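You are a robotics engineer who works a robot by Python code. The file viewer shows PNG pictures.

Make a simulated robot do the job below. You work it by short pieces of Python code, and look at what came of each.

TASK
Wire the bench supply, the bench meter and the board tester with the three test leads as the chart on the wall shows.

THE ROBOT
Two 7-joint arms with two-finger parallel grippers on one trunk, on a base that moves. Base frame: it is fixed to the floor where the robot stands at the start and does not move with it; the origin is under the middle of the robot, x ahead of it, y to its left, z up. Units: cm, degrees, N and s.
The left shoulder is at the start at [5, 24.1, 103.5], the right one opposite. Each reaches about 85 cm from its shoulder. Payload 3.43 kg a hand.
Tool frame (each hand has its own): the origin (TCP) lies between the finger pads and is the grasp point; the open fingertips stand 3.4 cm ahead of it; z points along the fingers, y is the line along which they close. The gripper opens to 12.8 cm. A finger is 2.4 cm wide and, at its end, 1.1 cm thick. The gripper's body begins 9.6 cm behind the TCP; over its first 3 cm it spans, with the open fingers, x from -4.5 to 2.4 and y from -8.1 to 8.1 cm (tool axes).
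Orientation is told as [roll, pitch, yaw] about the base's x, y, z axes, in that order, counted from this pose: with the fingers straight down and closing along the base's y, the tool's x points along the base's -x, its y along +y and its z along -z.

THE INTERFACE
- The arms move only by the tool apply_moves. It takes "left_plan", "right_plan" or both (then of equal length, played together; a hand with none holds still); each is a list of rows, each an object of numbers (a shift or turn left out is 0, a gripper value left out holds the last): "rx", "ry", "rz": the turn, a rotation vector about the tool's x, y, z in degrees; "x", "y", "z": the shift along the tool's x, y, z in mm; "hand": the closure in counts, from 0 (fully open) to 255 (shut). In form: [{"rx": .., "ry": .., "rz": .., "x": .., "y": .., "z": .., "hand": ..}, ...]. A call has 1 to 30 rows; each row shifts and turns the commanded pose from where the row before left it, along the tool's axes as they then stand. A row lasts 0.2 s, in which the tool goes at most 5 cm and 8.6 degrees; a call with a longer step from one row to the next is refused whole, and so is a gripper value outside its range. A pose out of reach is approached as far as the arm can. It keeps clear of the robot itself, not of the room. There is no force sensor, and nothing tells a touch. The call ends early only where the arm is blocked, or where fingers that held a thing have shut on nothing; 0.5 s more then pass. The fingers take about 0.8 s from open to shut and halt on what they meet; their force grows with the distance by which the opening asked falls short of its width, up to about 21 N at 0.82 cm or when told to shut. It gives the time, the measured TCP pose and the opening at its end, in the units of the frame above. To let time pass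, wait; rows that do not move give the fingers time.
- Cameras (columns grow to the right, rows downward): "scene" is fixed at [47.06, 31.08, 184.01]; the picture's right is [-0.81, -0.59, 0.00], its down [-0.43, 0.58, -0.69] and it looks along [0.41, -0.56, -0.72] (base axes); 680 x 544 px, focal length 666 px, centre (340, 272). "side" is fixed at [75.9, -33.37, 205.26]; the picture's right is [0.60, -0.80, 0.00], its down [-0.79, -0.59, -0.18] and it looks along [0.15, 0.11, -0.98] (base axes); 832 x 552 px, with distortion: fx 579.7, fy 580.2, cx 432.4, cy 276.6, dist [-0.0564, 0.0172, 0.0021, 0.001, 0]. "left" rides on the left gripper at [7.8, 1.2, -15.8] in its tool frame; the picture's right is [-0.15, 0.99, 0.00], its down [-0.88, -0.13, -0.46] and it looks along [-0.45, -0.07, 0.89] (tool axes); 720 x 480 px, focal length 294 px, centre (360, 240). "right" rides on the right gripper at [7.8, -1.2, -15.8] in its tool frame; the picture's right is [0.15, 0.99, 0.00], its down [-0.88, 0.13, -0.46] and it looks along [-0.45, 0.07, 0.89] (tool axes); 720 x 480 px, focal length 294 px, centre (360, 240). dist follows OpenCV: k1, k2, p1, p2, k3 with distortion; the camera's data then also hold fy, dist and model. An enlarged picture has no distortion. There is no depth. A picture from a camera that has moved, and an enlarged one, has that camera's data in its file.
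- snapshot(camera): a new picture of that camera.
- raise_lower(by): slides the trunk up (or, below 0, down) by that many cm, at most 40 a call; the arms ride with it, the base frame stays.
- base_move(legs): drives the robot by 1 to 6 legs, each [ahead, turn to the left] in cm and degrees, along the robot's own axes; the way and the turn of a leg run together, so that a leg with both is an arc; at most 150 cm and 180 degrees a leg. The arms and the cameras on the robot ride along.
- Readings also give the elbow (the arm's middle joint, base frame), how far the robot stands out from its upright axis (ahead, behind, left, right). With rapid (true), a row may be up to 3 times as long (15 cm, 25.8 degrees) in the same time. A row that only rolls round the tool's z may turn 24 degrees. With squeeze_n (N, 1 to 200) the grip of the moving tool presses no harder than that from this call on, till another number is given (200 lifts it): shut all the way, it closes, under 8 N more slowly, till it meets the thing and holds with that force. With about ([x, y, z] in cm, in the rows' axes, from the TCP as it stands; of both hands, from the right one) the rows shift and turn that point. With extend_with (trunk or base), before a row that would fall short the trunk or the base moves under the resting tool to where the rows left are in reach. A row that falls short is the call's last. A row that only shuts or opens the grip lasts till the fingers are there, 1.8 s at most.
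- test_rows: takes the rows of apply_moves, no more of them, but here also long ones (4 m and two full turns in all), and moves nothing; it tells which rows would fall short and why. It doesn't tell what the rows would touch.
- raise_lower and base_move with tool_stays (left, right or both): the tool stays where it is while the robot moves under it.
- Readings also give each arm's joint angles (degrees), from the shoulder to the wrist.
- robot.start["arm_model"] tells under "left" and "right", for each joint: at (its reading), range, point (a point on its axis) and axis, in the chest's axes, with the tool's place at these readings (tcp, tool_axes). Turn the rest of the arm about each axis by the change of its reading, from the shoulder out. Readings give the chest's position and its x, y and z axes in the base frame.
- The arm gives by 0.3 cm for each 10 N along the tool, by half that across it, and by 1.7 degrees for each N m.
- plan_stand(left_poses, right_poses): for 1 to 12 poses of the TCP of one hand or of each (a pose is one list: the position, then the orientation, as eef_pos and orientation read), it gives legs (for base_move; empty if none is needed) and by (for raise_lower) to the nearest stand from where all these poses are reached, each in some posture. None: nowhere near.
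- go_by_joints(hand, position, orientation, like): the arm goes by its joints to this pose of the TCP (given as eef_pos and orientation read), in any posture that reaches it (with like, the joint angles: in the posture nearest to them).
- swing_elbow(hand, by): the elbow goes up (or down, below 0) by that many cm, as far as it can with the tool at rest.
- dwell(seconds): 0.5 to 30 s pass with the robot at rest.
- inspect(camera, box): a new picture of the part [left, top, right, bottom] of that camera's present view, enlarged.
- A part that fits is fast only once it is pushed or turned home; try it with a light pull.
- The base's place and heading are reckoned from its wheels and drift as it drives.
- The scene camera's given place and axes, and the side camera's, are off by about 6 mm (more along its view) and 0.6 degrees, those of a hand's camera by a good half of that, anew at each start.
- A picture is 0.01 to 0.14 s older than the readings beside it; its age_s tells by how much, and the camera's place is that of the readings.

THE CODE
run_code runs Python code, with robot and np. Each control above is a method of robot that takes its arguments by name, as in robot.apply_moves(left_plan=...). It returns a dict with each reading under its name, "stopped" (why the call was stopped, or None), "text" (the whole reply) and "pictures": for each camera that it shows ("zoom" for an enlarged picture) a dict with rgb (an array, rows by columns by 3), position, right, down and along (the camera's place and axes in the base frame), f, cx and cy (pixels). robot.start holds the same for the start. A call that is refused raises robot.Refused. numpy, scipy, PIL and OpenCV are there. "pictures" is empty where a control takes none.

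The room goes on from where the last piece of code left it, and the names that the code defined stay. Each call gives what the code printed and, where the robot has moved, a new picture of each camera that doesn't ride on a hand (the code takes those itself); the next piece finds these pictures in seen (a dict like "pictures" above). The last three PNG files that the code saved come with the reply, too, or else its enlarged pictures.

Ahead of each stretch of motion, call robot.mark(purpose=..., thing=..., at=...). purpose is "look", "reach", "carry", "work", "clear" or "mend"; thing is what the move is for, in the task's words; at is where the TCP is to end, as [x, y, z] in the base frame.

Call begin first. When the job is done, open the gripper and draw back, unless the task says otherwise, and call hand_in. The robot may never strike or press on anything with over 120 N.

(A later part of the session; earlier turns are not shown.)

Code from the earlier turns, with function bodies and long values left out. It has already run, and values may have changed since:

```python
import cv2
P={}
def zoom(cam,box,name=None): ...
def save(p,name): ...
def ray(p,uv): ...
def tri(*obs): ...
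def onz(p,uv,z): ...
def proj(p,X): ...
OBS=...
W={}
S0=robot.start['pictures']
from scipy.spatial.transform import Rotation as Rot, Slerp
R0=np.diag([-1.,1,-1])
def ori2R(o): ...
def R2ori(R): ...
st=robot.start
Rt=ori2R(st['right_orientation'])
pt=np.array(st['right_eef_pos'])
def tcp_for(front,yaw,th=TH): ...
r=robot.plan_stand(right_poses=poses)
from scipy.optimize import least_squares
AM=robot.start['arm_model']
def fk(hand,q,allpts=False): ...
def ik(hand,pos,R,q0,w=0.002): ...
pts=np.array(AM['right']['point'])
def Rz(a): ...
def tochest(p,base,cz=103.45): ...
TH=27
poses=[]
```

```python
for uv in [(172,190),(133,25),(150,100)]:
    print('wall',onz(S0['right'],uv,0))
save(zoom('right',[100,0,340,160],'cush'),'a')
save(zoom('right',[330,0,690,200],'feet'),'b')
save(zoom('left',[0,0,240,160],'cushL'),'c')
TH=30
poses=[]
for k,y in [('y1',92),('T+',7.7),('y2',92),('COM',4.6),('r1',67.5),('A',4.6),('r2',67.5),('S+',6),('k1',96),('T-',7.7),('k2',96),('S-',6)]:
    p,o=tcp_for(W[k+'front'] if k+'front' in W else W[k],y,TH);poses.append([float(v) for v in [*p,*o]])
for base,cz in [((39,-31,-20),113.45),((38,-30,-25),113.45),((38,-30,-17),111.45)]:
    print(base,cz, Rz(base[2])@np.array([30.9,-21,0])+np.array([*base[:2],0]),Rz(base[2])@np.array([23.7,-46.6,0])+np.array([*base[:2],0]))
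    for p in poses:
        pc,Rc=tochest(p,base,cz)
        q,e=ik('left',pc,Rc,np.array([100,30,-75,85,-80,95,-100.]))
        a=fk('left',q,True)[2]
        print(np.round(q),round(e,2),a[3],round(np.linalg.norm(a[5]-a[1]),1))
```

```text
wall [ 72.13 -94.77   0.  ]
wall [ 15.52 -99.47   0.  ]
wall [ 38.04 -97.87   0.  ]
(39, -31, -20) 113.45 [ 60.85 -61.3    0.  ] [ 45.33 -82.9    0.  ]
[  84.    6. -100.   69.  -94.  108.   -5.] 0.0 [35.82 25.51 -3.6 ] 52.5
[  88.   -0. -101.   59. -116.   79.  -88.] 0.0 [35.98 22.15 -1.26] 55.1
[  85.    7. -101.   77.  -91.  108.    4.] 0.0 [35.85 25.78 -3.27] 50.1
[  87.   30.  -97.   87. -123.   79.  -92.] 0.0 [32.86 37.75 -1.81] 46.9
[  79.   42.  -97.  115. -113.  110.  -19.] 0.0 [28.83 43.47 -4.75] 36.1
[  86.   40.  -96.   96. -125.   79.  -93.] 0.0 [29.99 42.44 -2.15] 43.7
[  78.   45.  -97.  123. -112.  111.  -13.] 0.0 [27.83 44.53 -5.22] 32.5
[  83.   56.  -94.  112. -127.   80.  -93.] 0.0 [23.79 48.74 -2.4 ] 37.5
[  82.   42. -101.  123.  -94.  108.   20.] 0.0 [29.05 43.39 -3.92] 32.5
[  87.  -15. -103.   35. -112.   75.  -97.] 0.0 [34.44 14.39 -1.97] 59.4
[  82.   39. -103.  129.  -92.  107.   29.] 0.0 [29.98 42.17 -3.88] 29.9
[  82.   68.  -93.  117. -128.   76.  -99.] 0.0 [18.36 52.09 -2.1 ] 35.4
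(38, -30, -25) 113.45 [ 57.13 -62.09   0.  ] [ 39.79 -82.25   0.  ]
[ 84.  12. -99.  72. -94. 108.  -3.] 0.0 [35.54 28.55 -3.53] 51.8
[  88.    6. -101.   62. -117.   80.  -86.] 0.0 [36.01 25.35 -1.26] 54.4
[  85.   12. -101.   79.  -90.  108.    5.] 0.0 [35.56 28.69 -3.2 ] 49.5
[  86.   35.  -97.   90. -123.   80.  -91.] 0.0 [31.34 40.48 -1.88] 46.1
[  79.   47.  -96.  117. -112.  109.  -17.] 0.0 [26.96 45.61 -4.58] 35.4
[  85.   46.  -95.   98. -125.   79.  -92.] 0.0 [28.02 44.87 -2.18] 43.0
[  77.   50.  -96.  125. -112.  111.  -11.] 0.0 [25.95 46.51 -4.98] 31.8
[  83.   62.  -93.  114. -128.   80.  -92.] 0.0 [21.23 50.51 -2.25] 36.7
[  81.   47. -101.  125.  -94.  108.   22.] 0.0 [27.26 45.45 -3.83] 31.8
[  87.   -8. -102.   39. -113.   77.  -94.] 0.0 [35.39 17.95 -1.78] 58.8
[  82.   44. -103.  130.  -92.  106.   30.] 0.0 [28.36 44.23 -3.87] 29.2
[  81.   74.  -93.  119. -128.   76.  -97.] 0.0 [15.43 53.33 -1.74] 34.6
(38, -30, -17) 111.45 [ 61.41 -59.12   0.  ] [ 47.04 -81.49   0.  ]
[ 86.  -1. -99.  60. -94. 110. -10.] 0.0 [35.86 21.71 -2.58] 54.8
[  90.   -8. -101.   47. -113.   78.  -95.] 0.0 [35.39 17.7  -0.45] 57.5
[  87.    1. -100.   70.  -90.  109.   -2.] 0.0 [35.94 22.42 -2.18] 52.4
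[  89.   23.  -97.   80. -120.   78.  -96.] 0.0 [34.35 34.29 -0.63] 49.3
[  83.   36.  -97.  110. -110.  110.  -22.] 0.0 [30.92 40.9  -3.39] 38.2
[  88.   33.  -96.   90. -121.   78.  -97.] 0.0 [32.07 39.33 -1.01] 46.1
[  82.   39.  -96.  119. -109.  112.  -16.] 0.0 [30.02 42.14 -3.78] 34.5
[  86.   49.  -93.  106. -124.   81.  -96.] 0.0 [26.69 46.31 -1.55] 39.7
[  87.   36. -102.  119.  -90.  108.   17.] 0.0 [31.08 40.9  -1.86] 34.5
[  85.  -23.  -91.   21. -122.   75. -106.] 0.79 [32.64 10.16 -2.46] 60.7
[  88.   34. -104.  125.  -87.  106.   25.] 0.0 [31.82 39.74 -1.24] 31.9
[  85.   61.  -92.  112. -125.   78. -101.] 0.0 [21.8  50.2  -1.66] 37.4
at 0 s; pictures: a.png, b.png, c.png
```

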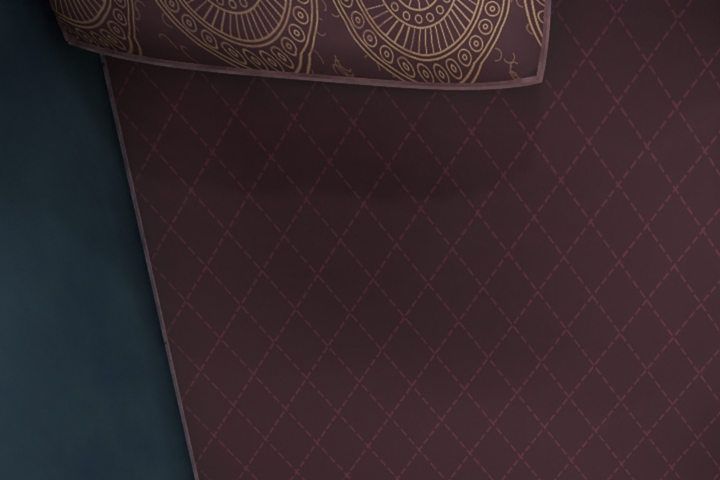

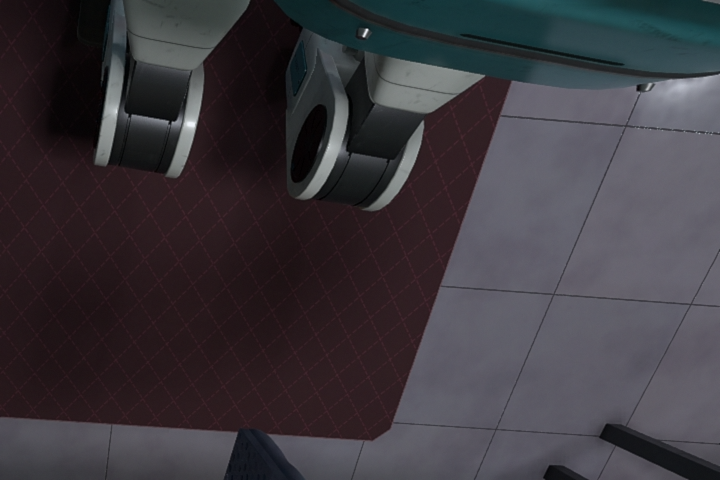

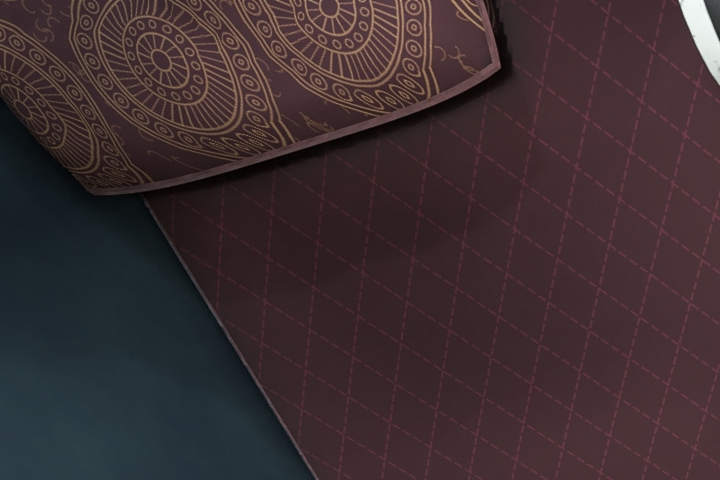

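```python
def endpose(legs,s=(-0.11,0.26,0.2)):
    x,y,h=s
    for a,t in legs:
        tr=np.radians(t);c=a*(np.sin(tr/2)/(tr/2) if abs(tr)>1e-6 else 1)
        x+=c*np.cos(np.radians(h+t/2));y+=c*np.sin(np.radians(h+t/2));h+=t
    return np.array([x,y,h])
s=least_squares(lambda v:endpose([[6,v[0]],[v[1],v[2]]])-np.array([41.5,-31,-23]),[-50,45,27])
legs=[[6,float(s.x[0])],[float(s.x[1]),float(s.x[2])]];print(legs)
robot.mark(purpose='reach',thing='yellow test lead',at=[83.8,-43.5,111.8])
r=robot.raise_lower(by=10);print(r['text'])
r=robot.base_move(legs=legs);print(r['text'])
LAST=r
```

```text
[[6, -53.59312191935118], [46.91361063571391, 30.39312191935117]]
t: 1.8
left_eef_pos: [43.75, 5.05, 111.76]
left_orientation: [-0.1, 0.1, 0.0]
left_gripper_width: 12.81
left_joint angles: [106.1, 15.2, -70.9, 82.6, -76.2, 114.5, -106.9]
left_elbow: [33.96, 29.94, 122.36]
right_eef_pos: [30.82, -21.04, 113.83]
right_orientation: [0.1, 0.0, -0.2]
right_gripper_width: 12.78
right_joint angles: [116.8, 50.3, -70.9, 116.8, -53.6, 115.0, -102.0]
right_elbow: [24.13, -46.77, 123.7]
trunk travel left (down, up): [-30.6, 9.5]
robot x, y, heading: [-0.11, 0.26, 0.2]
stands out: [48.3, 28.0, 37.2, 53.4]
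chest position: [0.0, -0.07, 113.52]
chest axes: [[1.0, 0.0, -0.0002], [0.0, 1.0, 0.0], [0.0002, 0.0, 1.0]]
t: 7.2
left_eef_pos: [83.63, -44.41, 111.65]
left_orientation: [0.1, 0.1, -23.6]
left_gripper_width: 12.81
left_joint angles: [106.1, 15.3, -70.8, 82.7, -76.2, 114.6, -106.9]
left_elbow: [85.23, -17.47, 122.54]
right_eef_pos: [61.54, -63.36, 113.94]
right_orientation: [0.2, 0.0, -23.5]
right_gripper_width: 12.78
right_joint angles: [116.8, 50.2, -70.7, 116.6, -53.6, 115.2, -102.0]
right_elbow: [44.61, -84.11, 123.69]
trunk travel left (down, up): [-30.6, 9.5]
robot x, y, heading: [41.82, -31.79, -23.3]
stands out: [48.3, 28.0, 37.3, 53.3]
chest position: [41.54, -31.85, 113.49]
chest axes: [[0.9172, -0.3984, -0.0002], [0.3984, 0.9172, -0.0001], [0.0003, 0.0, 1.0]]
at 7 s; pictures: scene, side
```

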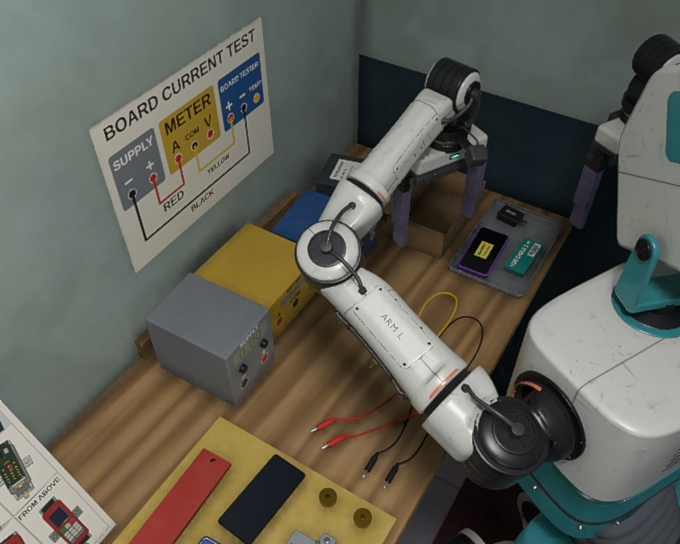

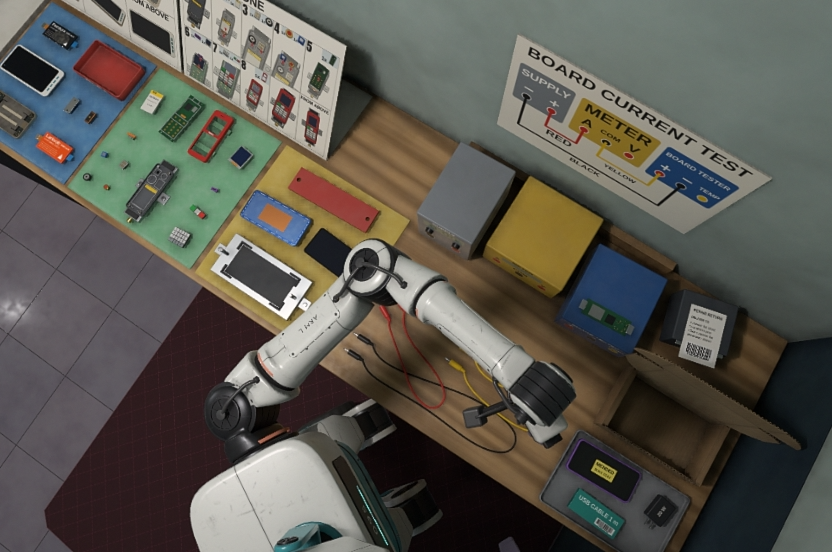

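```python
def snap(cam,name=None):
    r=robot.snapshot(camera=cam);p=r['pictures'][cam]
    if name:P[name]=p
    return p,r
p,r=snap('left','L0');print(r.keys());print(r['text']);print({a:b for a,b in p.items() if a!='rgb'})
def overlay(p,D=None,scale=1):
    im=p['rgb'].copy()
    for k,X in (D or W).items():
        if (np.array(X)-p['position'])@p['along']<=0: continue
        u=proj(p,X)
        if 0<=u[0]<im.shape[1] and 0<=u[1]<im.shape[0]:
            cv2.drawMarker(im,(int(round(u[0])),int(round(u[1]))),(0,255,255),cv2.MARKER_CROSS,7,1)
    return im
save(overlay(p),'a')
p,r=snap('right','R0');save(overlay(p),'b')
```

```text
dict_keys(['stopped', 'text', 'taken', 'pictures'])
taken
{'position': array([ 77.13, -40.6 , 127.55]), 'right': array([0.53, 0.85, 0.  ]), 'down': array([ 0.76, -0.47,  0.46]), 'along': array([ 0.39, -0.24, -0.89]), 'f': 294.3, 'cx': 360.0, 'cy': 240.0, 'age_s': 0.021}
at 7 s; pictures: a.png, b.png
```

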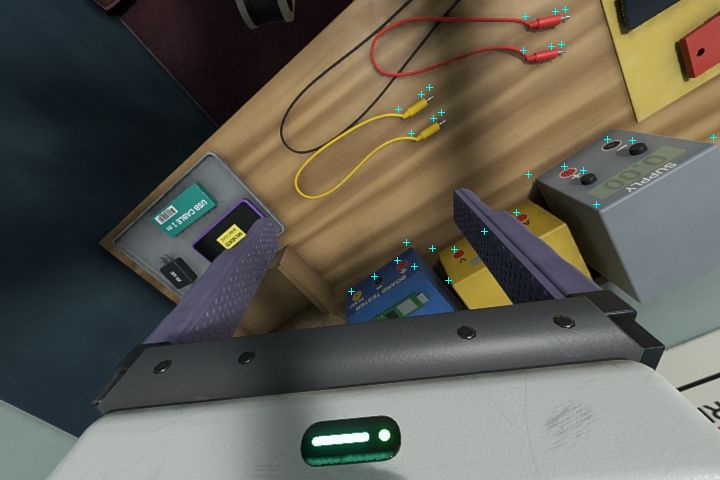

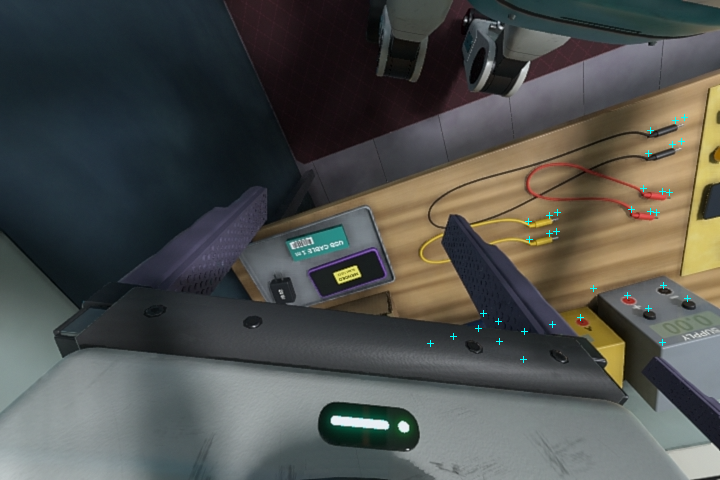

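```python
SZ={'left':(720,480),'right':(720,480),'scene':(680,544),'side':(832,552)}
def zoom(cam,box,name=None):
    r=robot.inspect(camera=cam,box=[float(b) for b in box])
    p=r['pictures']['zoom'];p['cam']=cam
    if name: P[name]=p
    return p
def zat(cam,uv,mag=6,name=None):
    w,h=SZ[cam];bw,bh=w/mag,h/mag
    l=min(max(uv[0]-bw/2,0),w-bw);t=min(max(uv[1]-bh/2,0),h-bh)
    return zoom(cam,[round(l),round(t),round(l)+int(bw),round(t)+int(bh)],name)
for k in P:
    if k.startswith('sc_'):P[k]['cam']='scene'
    if k.startswith('si_'):P[k]['cam']='side'
P['L0']['cam']='left';P['R0']['cam']='right'
a=zat('left',(592,165),6,'L0s');b=zat('left',(490,238),6,'L0m');c=zat('left',(382,282),6,'L0t');d=zat('left',(425,118),6,'L0y');e=zat('left',(548,40),6,'L0r')
f=zat('right',(545,230),6,'R0y');g=zat('right',(652,205),6,'R0r');h=zat('right',(662,142),6,'R0k');i=zat('right',(627,305),6,'R0s')
zat('left',(465,207),6,'L0fr');zat('left',(265,235),6,'L0fl')
save(np.vstack([np.hstack([a['rgb'],b['rgb']]),np.hstack([c['rgb'],d['rgb']])]),'a')
save(np.vstack([np.hstack([e['rgb'],f['rgb']]),np.hstack([g['rgb'],h['rgb']])]),'b')
save(np.vstack([np.hstack([i['rgb'],i['rgb']*0]),np.hstack([P['L0fl']['rgb'],P['L0fr']['rgb']])]),'c')
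print({a_:b_ for a_,b_ in a.items() if a_!='rgb'})
```

```text
{'position': array([ 77.13, -40.6 , 127.55]), 'right': array([0.53, 0.85, 0.  ]), 'down': array([ 0.76, -0.47,  0.46]), 'along': array([ 0.39, -0.24, -0.89]), 'f': 1765.7, 'cx': -1032.0, 'cy': 690.0, 'age_s': 0.021, 'cam': 'left'}
at 7 s; pictures: a.png, b.png, c.png
```

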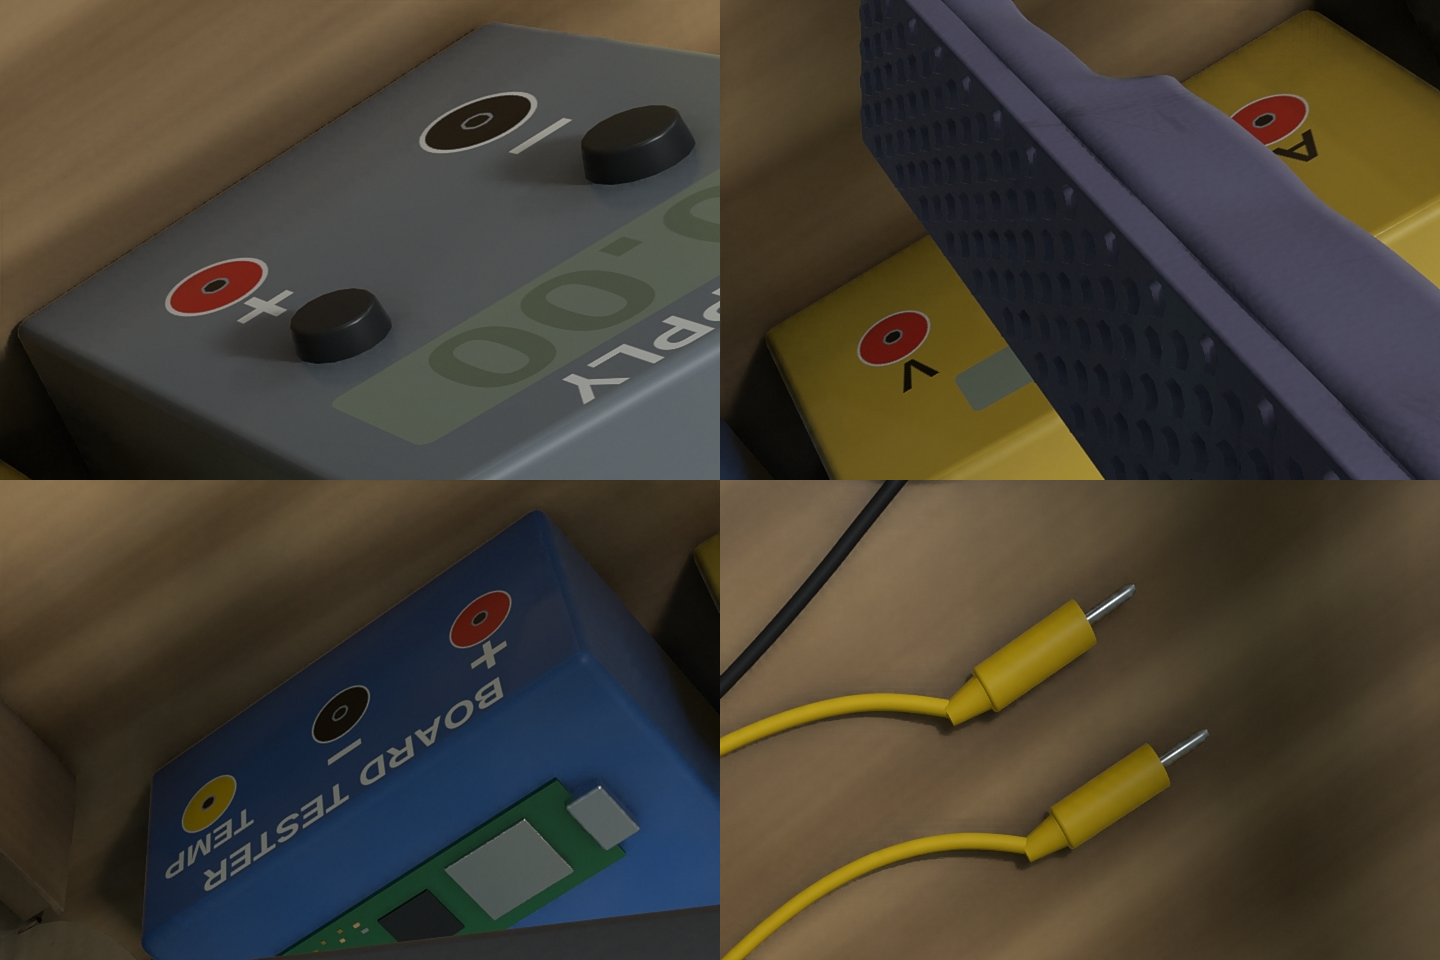

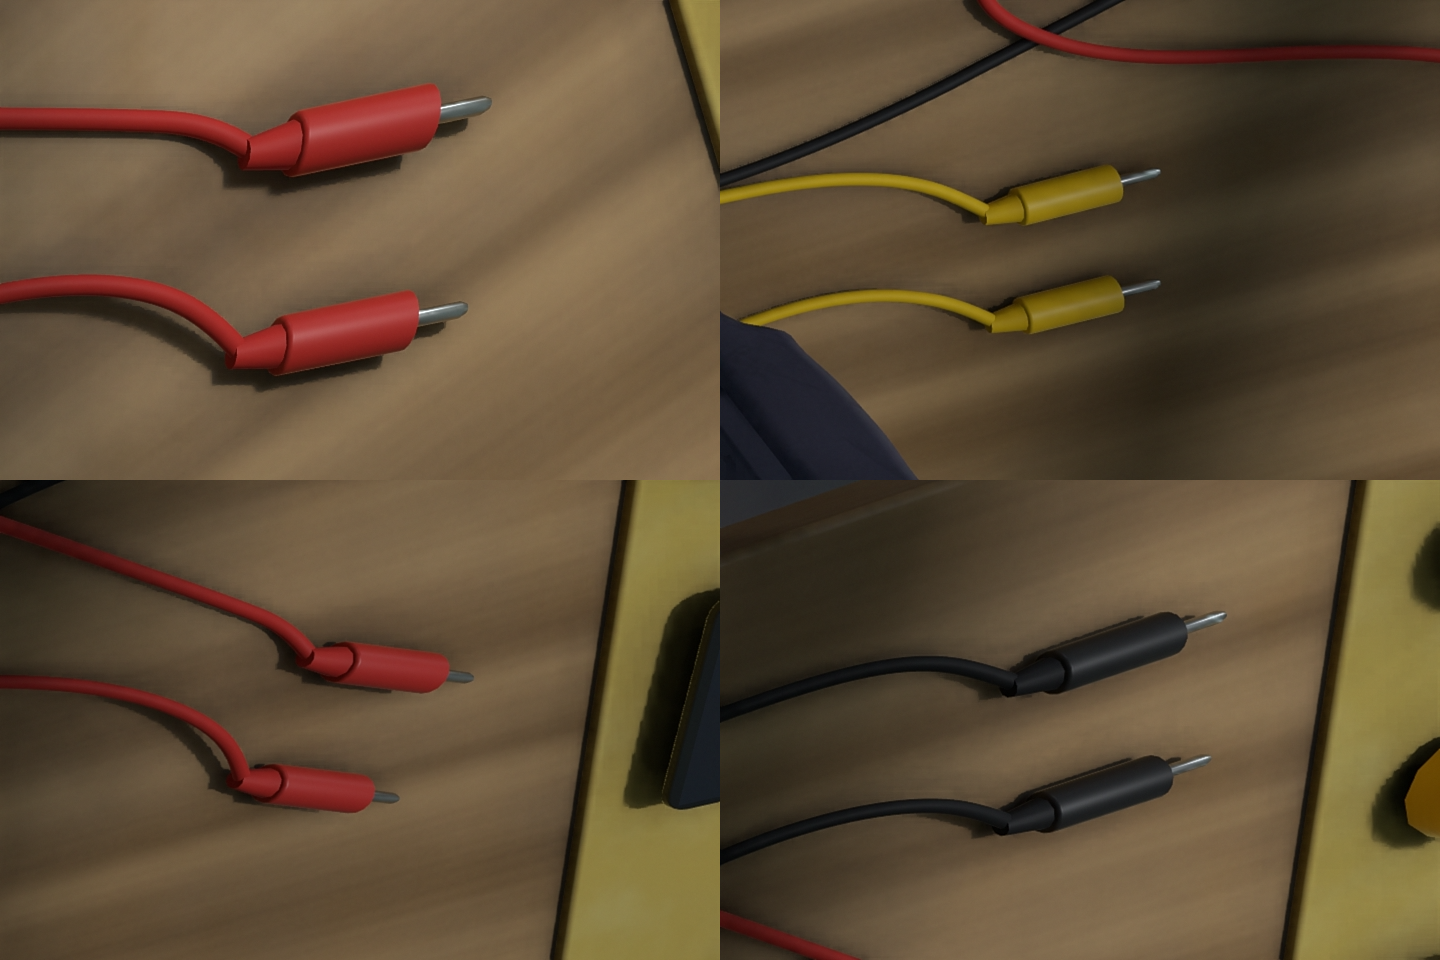

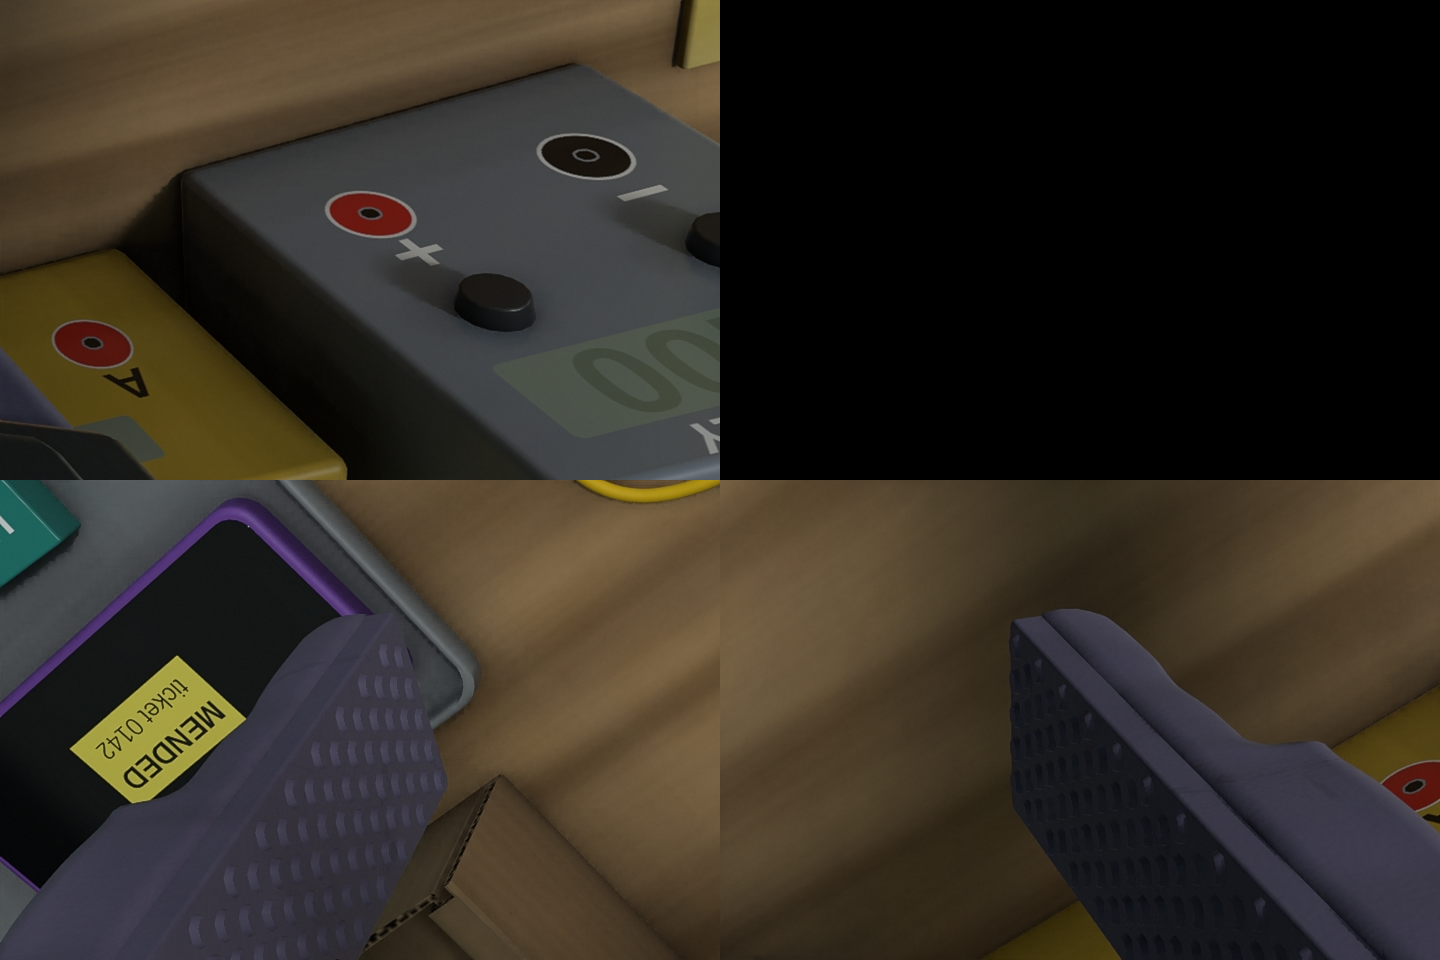

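```python
from scipy.ndimage import map_coordinates, gaussian_filter
from scipy.optimize import minimize
DEL={c:np.zeros(6) for c in SZ}
def campose(p,dl=None):
    R=np.array([p['right'],p['down'],p['along']],float).T
    U,_,Vt=np.linalg.svd(R);R=U@Vt
    d=DEL[p['cam']] if dl is None else dl
    return np.array(p['position'],float)+R@d[:3],R@Rot.from_rotvec(np.radians(d[3:])).as_matrix()
def cproj(p,X,dl=None):
    o,R=campose(p,dl);v=(np.asarray(X,float)-o)@R
    return np.stack([p['cx']+p['f']*v[...,0]/v[...,2],p['cy']+p['f']*v[...,1]/v[...,2]],-1)
def cray(p,uv):
    o,R=campose(p);d=R@np.array([(uv[0]-p['cx'])/p['f'],(uv[1]-p['cy'])/p['f'],1]);return o,d/np.linalg.norm(d)
def cplane(p,uv,X0,n):
    o,d=cray(p,uv);return o+d*((np.array(X0)-o)@n)/(d@n)
def ctri(*obs):
    A=np.zeros((3,3));b=np.zeros(3);rs=[cray(p,uv) for p,uv in obs]
    for o,d in rs:
        M=np.eye(3)-np.outer(d,d);A+=M;b+=M@o
    X=np.linalg.solve(A,b)
    return X,np.array([np.linalg.norm(np.cross(X-o,d)) for o,d in rs])
SYAW={'S-':6.0,'S+':6.0,'A':4.6,'COM':4.6,'V':4.6,'T+':7.7,'T-':7.7,'TEMP':7.7}
def uvec(yaw): return np.array([np.cos(np.radians(yaw)),np.sin(np.radians(yaw)),0])
Z=np.array([0,0,1.])
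def ringfit(p,k,uv0=None,mask=None):
    n=uvec(SYAW[k]);l=np.cross(Z,n)
    C=W[k] if uv0 is None else cplane(p,uv0,W[k],n)
    g0=p['rgb'].astype(float).min(2)
    an=np.linspace(0,2*np.pi,120,endpoint=False)
    if mask is not None: an=an[mask(np.degrees(an))]
    circ=np.outer(np.cos(an),l)+np.outer(np.sin(an),Z)
    v=np.array([0,0,1.08])
    sc=p['f']/((C-campose(p)[0])@campose(p)[1][:,2])
    for s in (0.06*sc,max(0.8,0.02*sc)):
        g=gaussian_filter(g0,s)
        def f(v):
            u=cproj(p,C+v[0]*l+v[1]*Z+v[2]*circ)
            return -map_coordinates(g,[u[:,1]-.5,u[:,0]-.5],order=1,mode='nearest').mean()
        v=minimize(f,v,method='Nelder-Mead',options=dict(initial_simplex=np.vstack([v,v+0.03*np.eye(3)]),xatol=1e-4,fatol=1e-3)).x
    return cproj(p,C+v[0]*l+v[1]*Z),v
O=[]  # (pic, point, uv, sigma px)
socks=[(n,k.replace('COMb','COM'),uv) for k in ['S-','S+','A','COM','COMb','V','T+','T-','TEMP'] for n,uv in OBS[k]]
socks+=[('L0s','S-',(477,122)),('L0s','S+',(216,286)),('L0m','V',(173,337)),('L0t','T+',(480,138)),('L0t','T-',(340,233)),('L0t','TEMP',(208,323)),('R0s','S-',(586,156)),('R0s','S+',(370,214)),('R0s','A',(92,343))]
for n,k,uv in socks:
    u,v=ringfit(P[n],k,uv);print(n,k,uv,u,v)
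    if np.linalg.norm(u-np.array(uv)-.5)<2.0: O.append((n,k,u,0.6))
    else: O.append((n,k,np.array(uv)+.5,1.2))
O.append(('L0m','A',np.array([546.5,121.5]),1.2))
for k in ['r1','r2','k1','k2','y1','y2']:
    for n,uv in OBS[k+'tip']: O.append((n,k+'tip',np.array(uv)+.5,1.5))
for n,k,uv in [('L0y','y2',(414,107)),('L0y','y1',(488,252)),('L0r','r2',(491,102)),('L0r','r1',(467,307)),('R0y','y2',(440,172)),('R0y','y1',(440,283)),('R0r','r2',(473,198)),('R0r','r1',(399,318)),('R0k','k2',(506,134)),('R0k','k1',(490,279))]:
    O.append((n,k+'tip',np.array(uv)+.5,1.5))
# nominal hand-eye
Rt=ori2R(LAST['left_orientation']);pt=np.array(LAST['left_eef_pos'])
o,Rc=campose(P['L0']);print(Rt.T@(o-pt),Rt.T@Rc, LAST['left_orientation'],LAST['left_eef_pos'])
Rt0=ori2R(st['left_orientation']);S0['left']['cam']='left';o0,Rc0=campose(S0['left']);print(Rt0.T@(o0-np.array(st['left_eef_pos'])),Rt0.T@Rc0)
np.set_printoptions(precision=4);print(Rt.T@Rc,Rt0.T@Rc0,P['L0']['right'],P['L0']['position']);np.set_printoptions(precision=2)
```

```text
sc_sup S- (225, 467) [225.06 466.89] [-0.    0.    1.06]
si_sup S- (170, 249) [170.39 250.19] [-0.02 -0.15  1.07]
sc_sup S+ (316, 353) [316.45 353.65] [-0.02 -0.07  1.06]
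si_sup S+ (309, 329) [309.66 330.64] [-0.04 -0.2   1.07]
sc_sup A (383, 187) [383.18 187.45] [-0.01 -0.04  1.08]
si_sup A (534, 388) [533.88 387.69] [0.01 0.03 1.09]
sc_sup COM (456, 103) [456.59 103.62] [-0.04 -0.08  1.08]
si_sup COM (656, 463) [656.58 462.81] [-0.01  0.08  1.09]
sc_bt COM (139, 466) [139.34 466.15] [-0.02 -0.03  1.08]
si_bt COM (97, 126) [ 97.6  126.24] [-0.03  0.02  1.1 ]
sc_bt V (209, 386) [209.19 386.48] [-0.01 -0.04  1.08]
si_bt V (214, 198) [213.78 197.43] [0.02 0.07 1.09]
sc_bt T+ (388, 297) [388.26 297.56] [-0.03 -0.06  1.08]
si_bt T+ (355, 396) [354.63 395.72] [0.02 0.02 1.11]
sc_bt T- (439, 228) [439.14 228.58] [-0.02 -0.05  1.09]
si_bt T- (469, 458) [477.77 460.53] [-0.28  0.41  1.62]
sc_bt TEMP (488, 162) [487.84 162.44] [ 0.02 -0.02  1.08]
si_bt TEMP (584, 521) [584.03 517.07] [0.24 0.72 1.68]
L0s S- (477, 122) [477.09 122.59] [-0.02  0.02  1.01]
L0s S+ (216, 286) [215.62 287.  ] [-0.03  0.03  1.01]
L0m V (173, 337) [173.36 338.06] [-0.01  0.05  1.02]
L0t T+ (480, 138) [480.2 139.2] [-0.    0.06  1.02]
L0t T- (340, 233) [340.66 234.08] [0.02 0.07 1.02]
L0t TEMP (208, 323) [208.95 323.57] [0.04 0.06 1.01]
R0s S- (586, 156) [585.67 156.3 ] [-0.02  0.01  1.03]
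R0s S+ (370, 214) [370.25 214.26] [-0.    0.01  1.03]
R0s A (92, 343) [ 92.21 343.93] [-0.02  0.04  1.05]
[  7.51   0.92 -15.89] [[-0.14 -0.88 -0.45]
 [ 0.99 -0.13 -0.07]
 [ 0.   -0.46  0.89]] [0.1, 0.1, -23.6] [83.63, -44.41, 111.65]
[  7.87   1.02 -15.95] [[-0.15 -0.88 -0.45]
 [ 0.99 -0.13 -0.06]
 [-0.   -0.46  0.89]]
[[-0.1449 -0.8802 -0.452 ]
 [ 0.9895 -0.1286 -0.0668]
 [ 0.0007 -0.4569  0.8895]] [[-0.1463 -0.8805 -0.4509]
 [ 0.9892 -0.1316 -0.0642]
 [-0.0028 -0.4554  0.8903]] [0.5289 0.8487 0.0008] [ 77.13 -40.6  127.55]
at 7 s; pictures: none, as the robot has not moved
```

```python
a_=np.radians(8.4);t_=np.radians(27.19)
HE_r=np.array([-np.sin(a_),np.cos(a_),0]);HE_a=np.array([-np.sin(t_)*np.cos(a_),-np.sin(t_)*np.sin(a_),np.cos(t_)])
HE_R=np.array([HE_r,np.cross(HE_a,HE_r),HE_a]).T;HE_t=np.array([7.8,1.16,-15.8])
def toolpose(p):
    o,R=campose(p,np.zeros(6));Rt=R@HE_R.T;return o-Rt@HE_t,Rt
def intool(p):
    q=dict(p);q['position']=HE_t;q['right'],q['down'],q['along']=HE_R.T;return q
print(toolpose(P['L0'])[0],R2ori(toolpose(P['L0'])[1]))
FO=[('L0fr',(1,1),6.405,(291.5,142)),('L0fr',(-1,1),6.405,(293.5,325)),('L0fl',(1,-1),6.405,(401,135)),('L0fl',(-1,-1),6.405,(447.5,307))]
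for n,s,y,uv in FO: print(cplane(intool(P[n]),uv,[0,s[1]*y,0],np.array([0,1,0.])))
def stopkey(p): return (p['cam'],)+tuple(np.round(p['position'],2))
STOP={};FING=np.array([1.1,3.4])
LEVEL=[['r1tip','r2tip','k1tip','k2tip','y1tip','y2tip'],['S-','S+'],['A','COM','V'],['T+','T-','TEMP']]
def BA(verbose=True):
    global FING
    cams=list(SZ);pts=sorted({o[1] for o in O});stops=sorted({stopkey(P[o[0]]) for o in O if P[o[0]]['cam']=='left'})
    base={}
    for n in {o[0] for o in O}: base[n]=campose(P[n],np.zeros(6))
    def unpack(x):
        D={c:x[6*i:6*i+6] for i,c in enumerate(cams)};k=24
        X={n:x[k+3*i:k+3*i+3] for i,n in enumerate(pts)};k+=3*len(pts)
        S={s:x[k+6*i:k+6*i+6] for i,s in enumerate(stops)};k+=6*len(stops)
        return D,X,S,x[k:k+2]
    o0=np.array([base[o[0]][0] for o in O]);R0_=np.array([base[o[0]][1] for o in O])
    ci=np.array([cams.index(P[o[0]]['cam']) for o in O]);pi=np.array([pts.index(o[1]) for o in O])
    si=np.array([stops.index(stopkey(P[o[0]])) if P[o[0]]['cam']=='left' else len(stops) for o in O])
    F=np.array([P[o[0]]['f'] for o in O]);C=np.array([[P[o[0]]['cx'],P[o[0]]['cy']] for o in O]);UV=np.array([o[2] for o in O]);SG=np.array([o[3] for o in O])
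    def res(x):
        D,X,S,fg=unpack(x)
        dl=np.array([D[c] for c in cams])[ci]+np.array([S[s] for s in stops]+[np.zeros(6)])[si]
        XX=np.array([X[n] for n in pts])[pi]
        v=np.einsum('ni,nij->nj',XX-o0,R0_)-dl[:,:3]
        v=Rot.from_rotvec(np.radians(dl[:,3:])).inv().apply(v)
        r=[((C+F[:,None]*v[:,:2]/v[:,2:]-UV)/SG[:,None]).ravel()]
        for c in cams:
            r.append(D[c]/(np.array([1,1,1.3,.7,.7,.7]) if c in('scene','side') else np.array([.2,.2,.3,.25,.25,.25])))
        for s in stops: r.append(S[s]/np.array([.05,.05,.05,.08,.08,.08]))
        for n,s,y,uv in FO: r.append((cproj(intool(P[n]),[s[0]*fg[0],s[1]*y,fg[1]],D['left'])-uv)/4)
        r.append((fg-[1.15,3.4])/[.1,.04])
        for g in LEVEL:
            z=np.array([X[n][2] for n in g]);r.append((z-z.mean())/(.03 if 'tip' in g[0] else .005))
        r.append([(X['S+'][2]-X['A'][2])/.03,(X['T+'][2]-X['A'][2])/.03])
        return np.concatenate(r)
    x0=np.concatenate([DEL[c] for c in cams]+[W[n] for n in pts]+[STOP.get(s,np.zeros(6)) for s in stops]+[FING])
    s=least_squares(res,x0,loss='soft_l1',f_scale=2)
    D,X,S,FING=unpack(s.x);DEL.update(D);W.update(X);STOP.update(S)
    sd=np.sqrt(np.diag(np.linalg.inv(s.jac.T@s.jac)));Ds,Xs,_,_=unpack(sd)
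    rr=s.fun[:2*len(O)].reshape(-1,2)
    print('rms',np.sqrt((rr**2).mean()),[(O[i][0],O[i][1],rr[i].round(1)) for i in range(len(O)) if np.abs(rr[i]).max()>2.5])
    if verbose:
        for c in cams: print(c,D[c],Ds[c])
        for n in pts: print(n,X[n],Xs[n])
        for k in stops: print(np.array(k[1:]),S[k])
        print(FING)
BA()
```

```text
[ 83.8  -44.75 111.73] [  0.06   0.11 -23.53]
[0.97 6.41 2.99]
[-1.22  6.41  2.93]
[ 0.5  -6.41  4.  ]
[-1.79 -6.41  3.79]
rms 0.3106713784397053 []
left [-0.17 -0.29 -0.26  0.01 -0.14  0.24] [0.07 0.07 0.08 0.16 0.16 0.14]
right [-0.   -0.03  0.02  0.19  0.   -0.04] [0.17 0.16 0.17 0.13 0.13 0.14]
scene [-1.09 -0.57  0.34 -0.05  0.22 -0.01] [0.47 0.38 0.6  0.16 0.19 0.18]
side [ 0.61 -0.2  -0.    0.39 -0.07 -0.15] [0.62 0.73 0.49 0.34 0.29 0.15]
A [106.17 -28.43  83.82] [0.24 0.14 0.31]
COM [106.61 -34.01  83.82] [0.24 0.12 0.31]
S+ [102.73 -20.08  83.82] [0.22 0.17 0.31]
S- [102.04 -13.75  83.82] [0.23 0.21 0.31]
T+ [103.8  -48.88  83.82] [0.22 0.12 0.31]
T- [104.51 -54.03  83.82] [0.22 0.14 0.31]
TEMP [105.22 -59.17  83.82] [0.23 0.17 0.31]
V [107.06 -39.58  83.82] [0.24 0.11 0.31]
k1tip [ 75.47 -12.96  80.43] [0.14 0.21 0.32]
k2tip [ 71.58 -13.36  80.44] [0.14 0.21 0.32]
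r1tip [ 87.69 -14.43  80.45] [0.16 0.2  0.32]
r2tip [ 84.16 -13.    80.44] [0.16 0.21 0.32]
y1tip [ 87.   -31.78  80.43] [0.14 0.11 0.32]
y2tip [ 83.1  -31.92  80.44] [0.13 0.11 0.32]
[ 77.13 -40.6  127.55] [-0.   -0.   -0.   -0.01 -0.   -0.01]
[1.15 3.4 ]
at 7 s; pictures: none, as the robot has not moved
```

```python
from scipy.interpolate import CubicSpline
def hand_for(w): return int(round(255*(1-w/12.8)))
def rows_from(start,seq,hands=None):
    p,R=start;rows=[]
    for i,(p2,R2) in enumerate(seq):
        d=R.T@(p2-p)*10;rv=np.degrees(Rot.from_matrix(R.T@R2).as_rotvec())
        row=dict(x=float(d[0]),y=float(d[1]),z=float(d[2]),rx=float(rv[0]),ry=float(rv[1]),rz=float(rv[2]))
        if hands is not None and hands[i] is not None: row['hand']=int(hands[i])
        rows.append(row);p,R=p2,R2
    return rows
def ease(n,ramp=0.25):
    t=(np.arange(n)+.5)/n;v=np.minimum(1,np.minimum(t,1-t)/ramp);v=np.sin(v*np.pi/2)
    return np.cumsum(v)/v.sum()
def bez(ctrl,t):
    c=[np.array(x,float)[None]*np.ones((len(t),1)) for x in ctrl]
    while len(c)>1: c=[(1-t[:,None])*a+t[:,None]*b for a,b in zip(c[:-1],c[1:])]
    return c[0]
def path(start,goal,via=(),vmax=3.0,wmax=7.5,nmin=2,rot=(0,1)):
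    t=np.linspace(0,1,400);B=bez([start[0],*via,goal[0]],t)
    L=np.r_[0,np.cumsum(np.linalg.norm(np.diff(B,axis=0),axis=1))]
    o0,o1=R2ori(start[1]),R2ori(goal[1])
    for n in range(nmin,80):
        s=ease(n);seq=[]
        for si in s:
            p=np.array([np.interp(si*L[-1],L,B[:,j]) for j in range(3)])
            a=np.clip((si-rot[0])/(rot[1]-rot[0]),0,1)
            seq.append((p,ori2R(o0+(o1-o0)*a)))
        rw=rows_from(start,seq)
        if max(np.linalg.norm([r['x'],r['y'],r['z']]) for r in rw)<=vmax*10 and max(np.linalg.norm([r['rx'],r['ry'],r['rz']]) for r in rw)<=wmax: return seq
def now():
    p=robot.snapshot(camera='left')['pictures']['left'];p['cam']='left';P['now']=p
    return toolpose(p)
def show(r):
    print('t',r['t'],'stopped',r['stopped'],r['left_eef_pos'],r['left_orientation'],'w',r['left_gripper_width'],'q',r['left_joint angles'],'elbow',r['left_elbow'],'chest',r['chest position'])
def go(start,seq,hands=None,**kw):
    global LAST,CUR,CMD
    r=robot.apply_moves(left_plan=rows_from(start,seq,hands),**kw);LAST=r;show(r)
    CMD=seq[-1];CUR=now()
    print('pose',CUR[0],R2ori(CUR[1]),'err',CUR[0]-CMD[0],R2ori(CUR[1])-R2ori(CMD[1]))
    return r
PIN=1.4
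def grasp_pose(tip,yaw,th=TH,urear=2.38,below=0.47):
    R=ori2R([0,-th,yaw]);corner=np.array(tip)-(PIN+urear)*uvec(yaw)-below*Z
    return corner-R@np.array([1.2,0,3.4]),R
CUR=now()
g=grasp_pose(W['y1tip'],92);pre=(g[0]+3.5*Z-1.0*uvec(92),g[1]);print(g[0],pre[0])
seq=path(CUR,pre,via=[pre[0]+8*Z-2*uvec(92)]);print(len(seq))
r=robot.test_rows(left_plan=rows_from(CUR,seq));print(r['text'])
```

```text
[ 87.16 -36.22  83.51] [ 87.19 -37.22  87.01]
20
every row is in reach
at 7 s; pictures: scene, side
```

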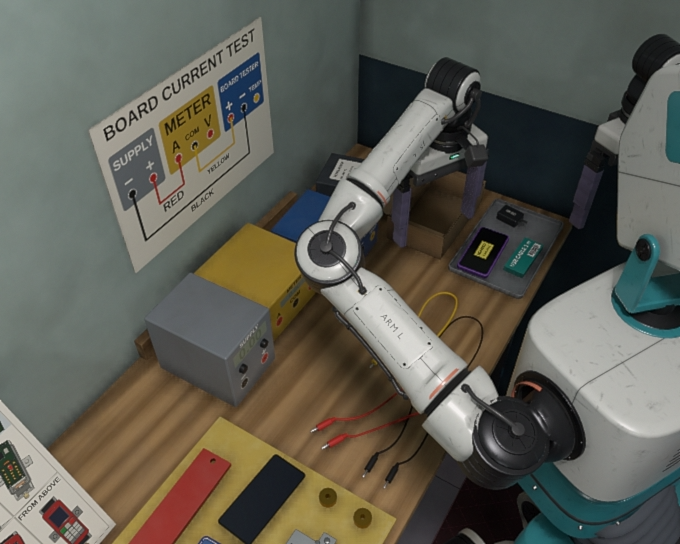

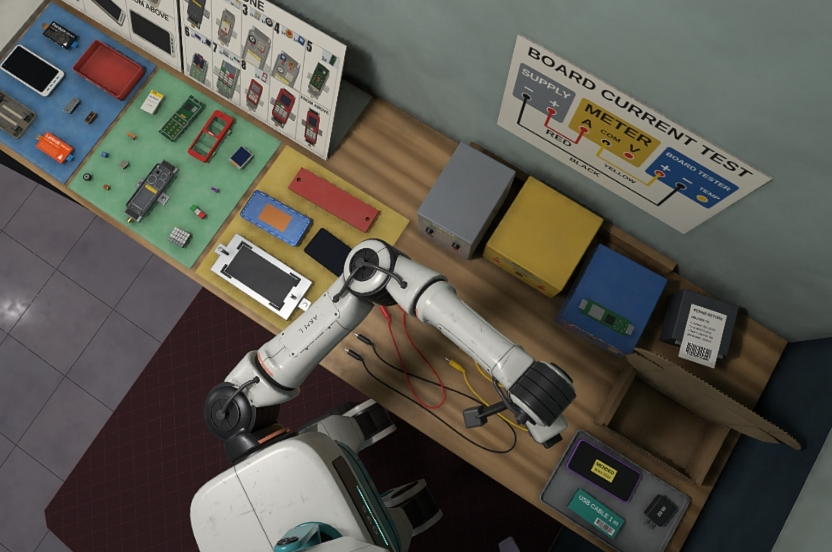

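```python
robot.mark(purpose='reach',thing='yellow test lead, first plug',at=[float(v) for v in g[0]])
n=len(seq);hands=[int(195*min(1,(i+1)/(n*0.7))) for i in range(n)]
go(CUR,seq,hands)
def overlay(p,D=None):
    im=p['rgb'].copy();o,R=campose(p)
    for k,X in (D or W).items():
        if (np.array(X)-o)@R[:,2]<=0: continue
        u=cproj(p,X)-.5
        if 0<=u[0]<im.shape[1] and 0<=u[1]<im.shape[0]:
            cv2.drawMarker(im,(int(round(u[0])),int(round(u[1]))),(0,255,255),cv2.MARKER_CROSS,7,1)
    return im
W0=dict(W)
W={k:v for k,v in W.items() if k in {o[1] for o in O}}
P['L1']=P['now'];save(overlay(P['L1']),'a')
```

```text
t 11.5 stopped None [86.94, -37.02, 87.02] [-0.2, -30.2, 92.3] w 2.99 q [97.0, 10.6, -111.3, 80.0, -78.3, 101.9, 2.0] elbow [85.23, -20.23, 116.43] chest [41.56, -31.88, 113.46]
pose [ 87.12 -37.1   87.12] [ -0.21 -30.2   92.23] err [-0.08  0.12  0.11] [-0.21 -0.2   0.23]
at 12 s; pictures: scene, side, a.png
```

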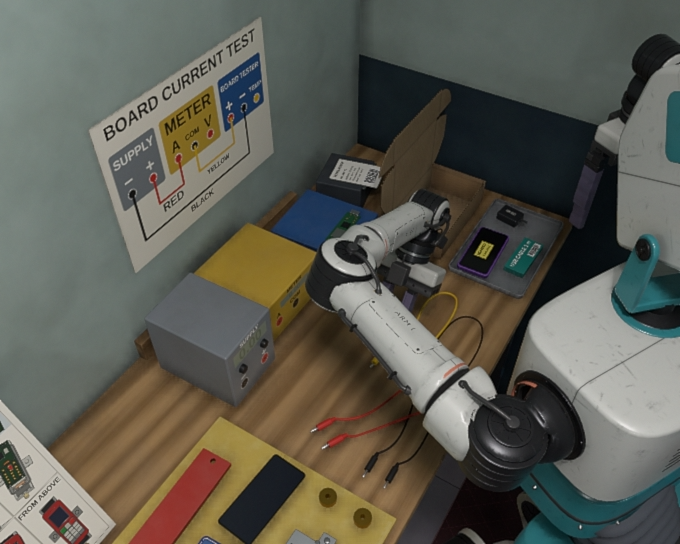

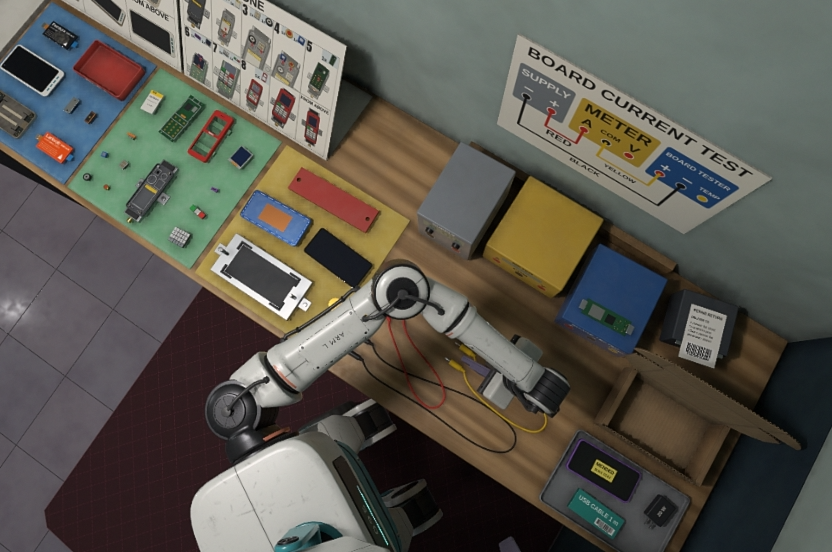

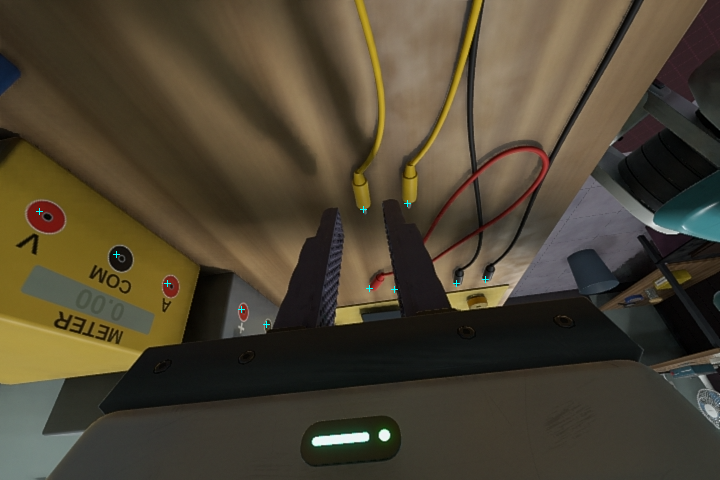

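```python
def zpt(cam,X,name=None,mag=6):
    if cam=='left': p=P['now']
    elif cam=='right': p=P['R0']
    else: p=dict(S0[cam]);p['cam']=cam
    return zat(cam,cproj(p,X),mag,name)
def mont(ims,cols=2):
    ims=[i['rgb'] if isinstance(i,dict) else i for i in ims]
    h=max(i.shape[0] for i in ims);w=max(i.shape[1] for i in ims)
    out=np.zeros((h*((len(ims)+cols-1)//cols),w*cols,3),np.uint8)
    for k,i in enumerate(ims): out[(k//cols)*h:(k//cols)*h+i.shape[0],(k%cols)*w:(k%cols)*w+i.shape[1]]=i
    return out
zat('left',(50,217),6,'L1V');zat('left',(145,272),6,'L1A');zat('left',(250,310),6,'L1S');zat('left',(372,205),6,'L1y');zat('left',(435,275),5,'L1k')
save(mont([overlay(P[n]) for n in ['L1V','L1A','L1S','L1k']]),'a');save(P['L1y'],'b')
tipc=CUR[0]+CUR[1]@np.array([0,0,3.4])
save(mont([zpt('side',tipc-1.5*Z,'si1'),zpt('right',tipc-1.5*Z,'R1')]),'c')
print(P['R1']['position'],P['R0']['position'])
```

```text
[ 53.91 -61.3  129.69] [ 53.89 -61.28 129.69]
at 12 s; pictures: a.png, b.png, c.png
```

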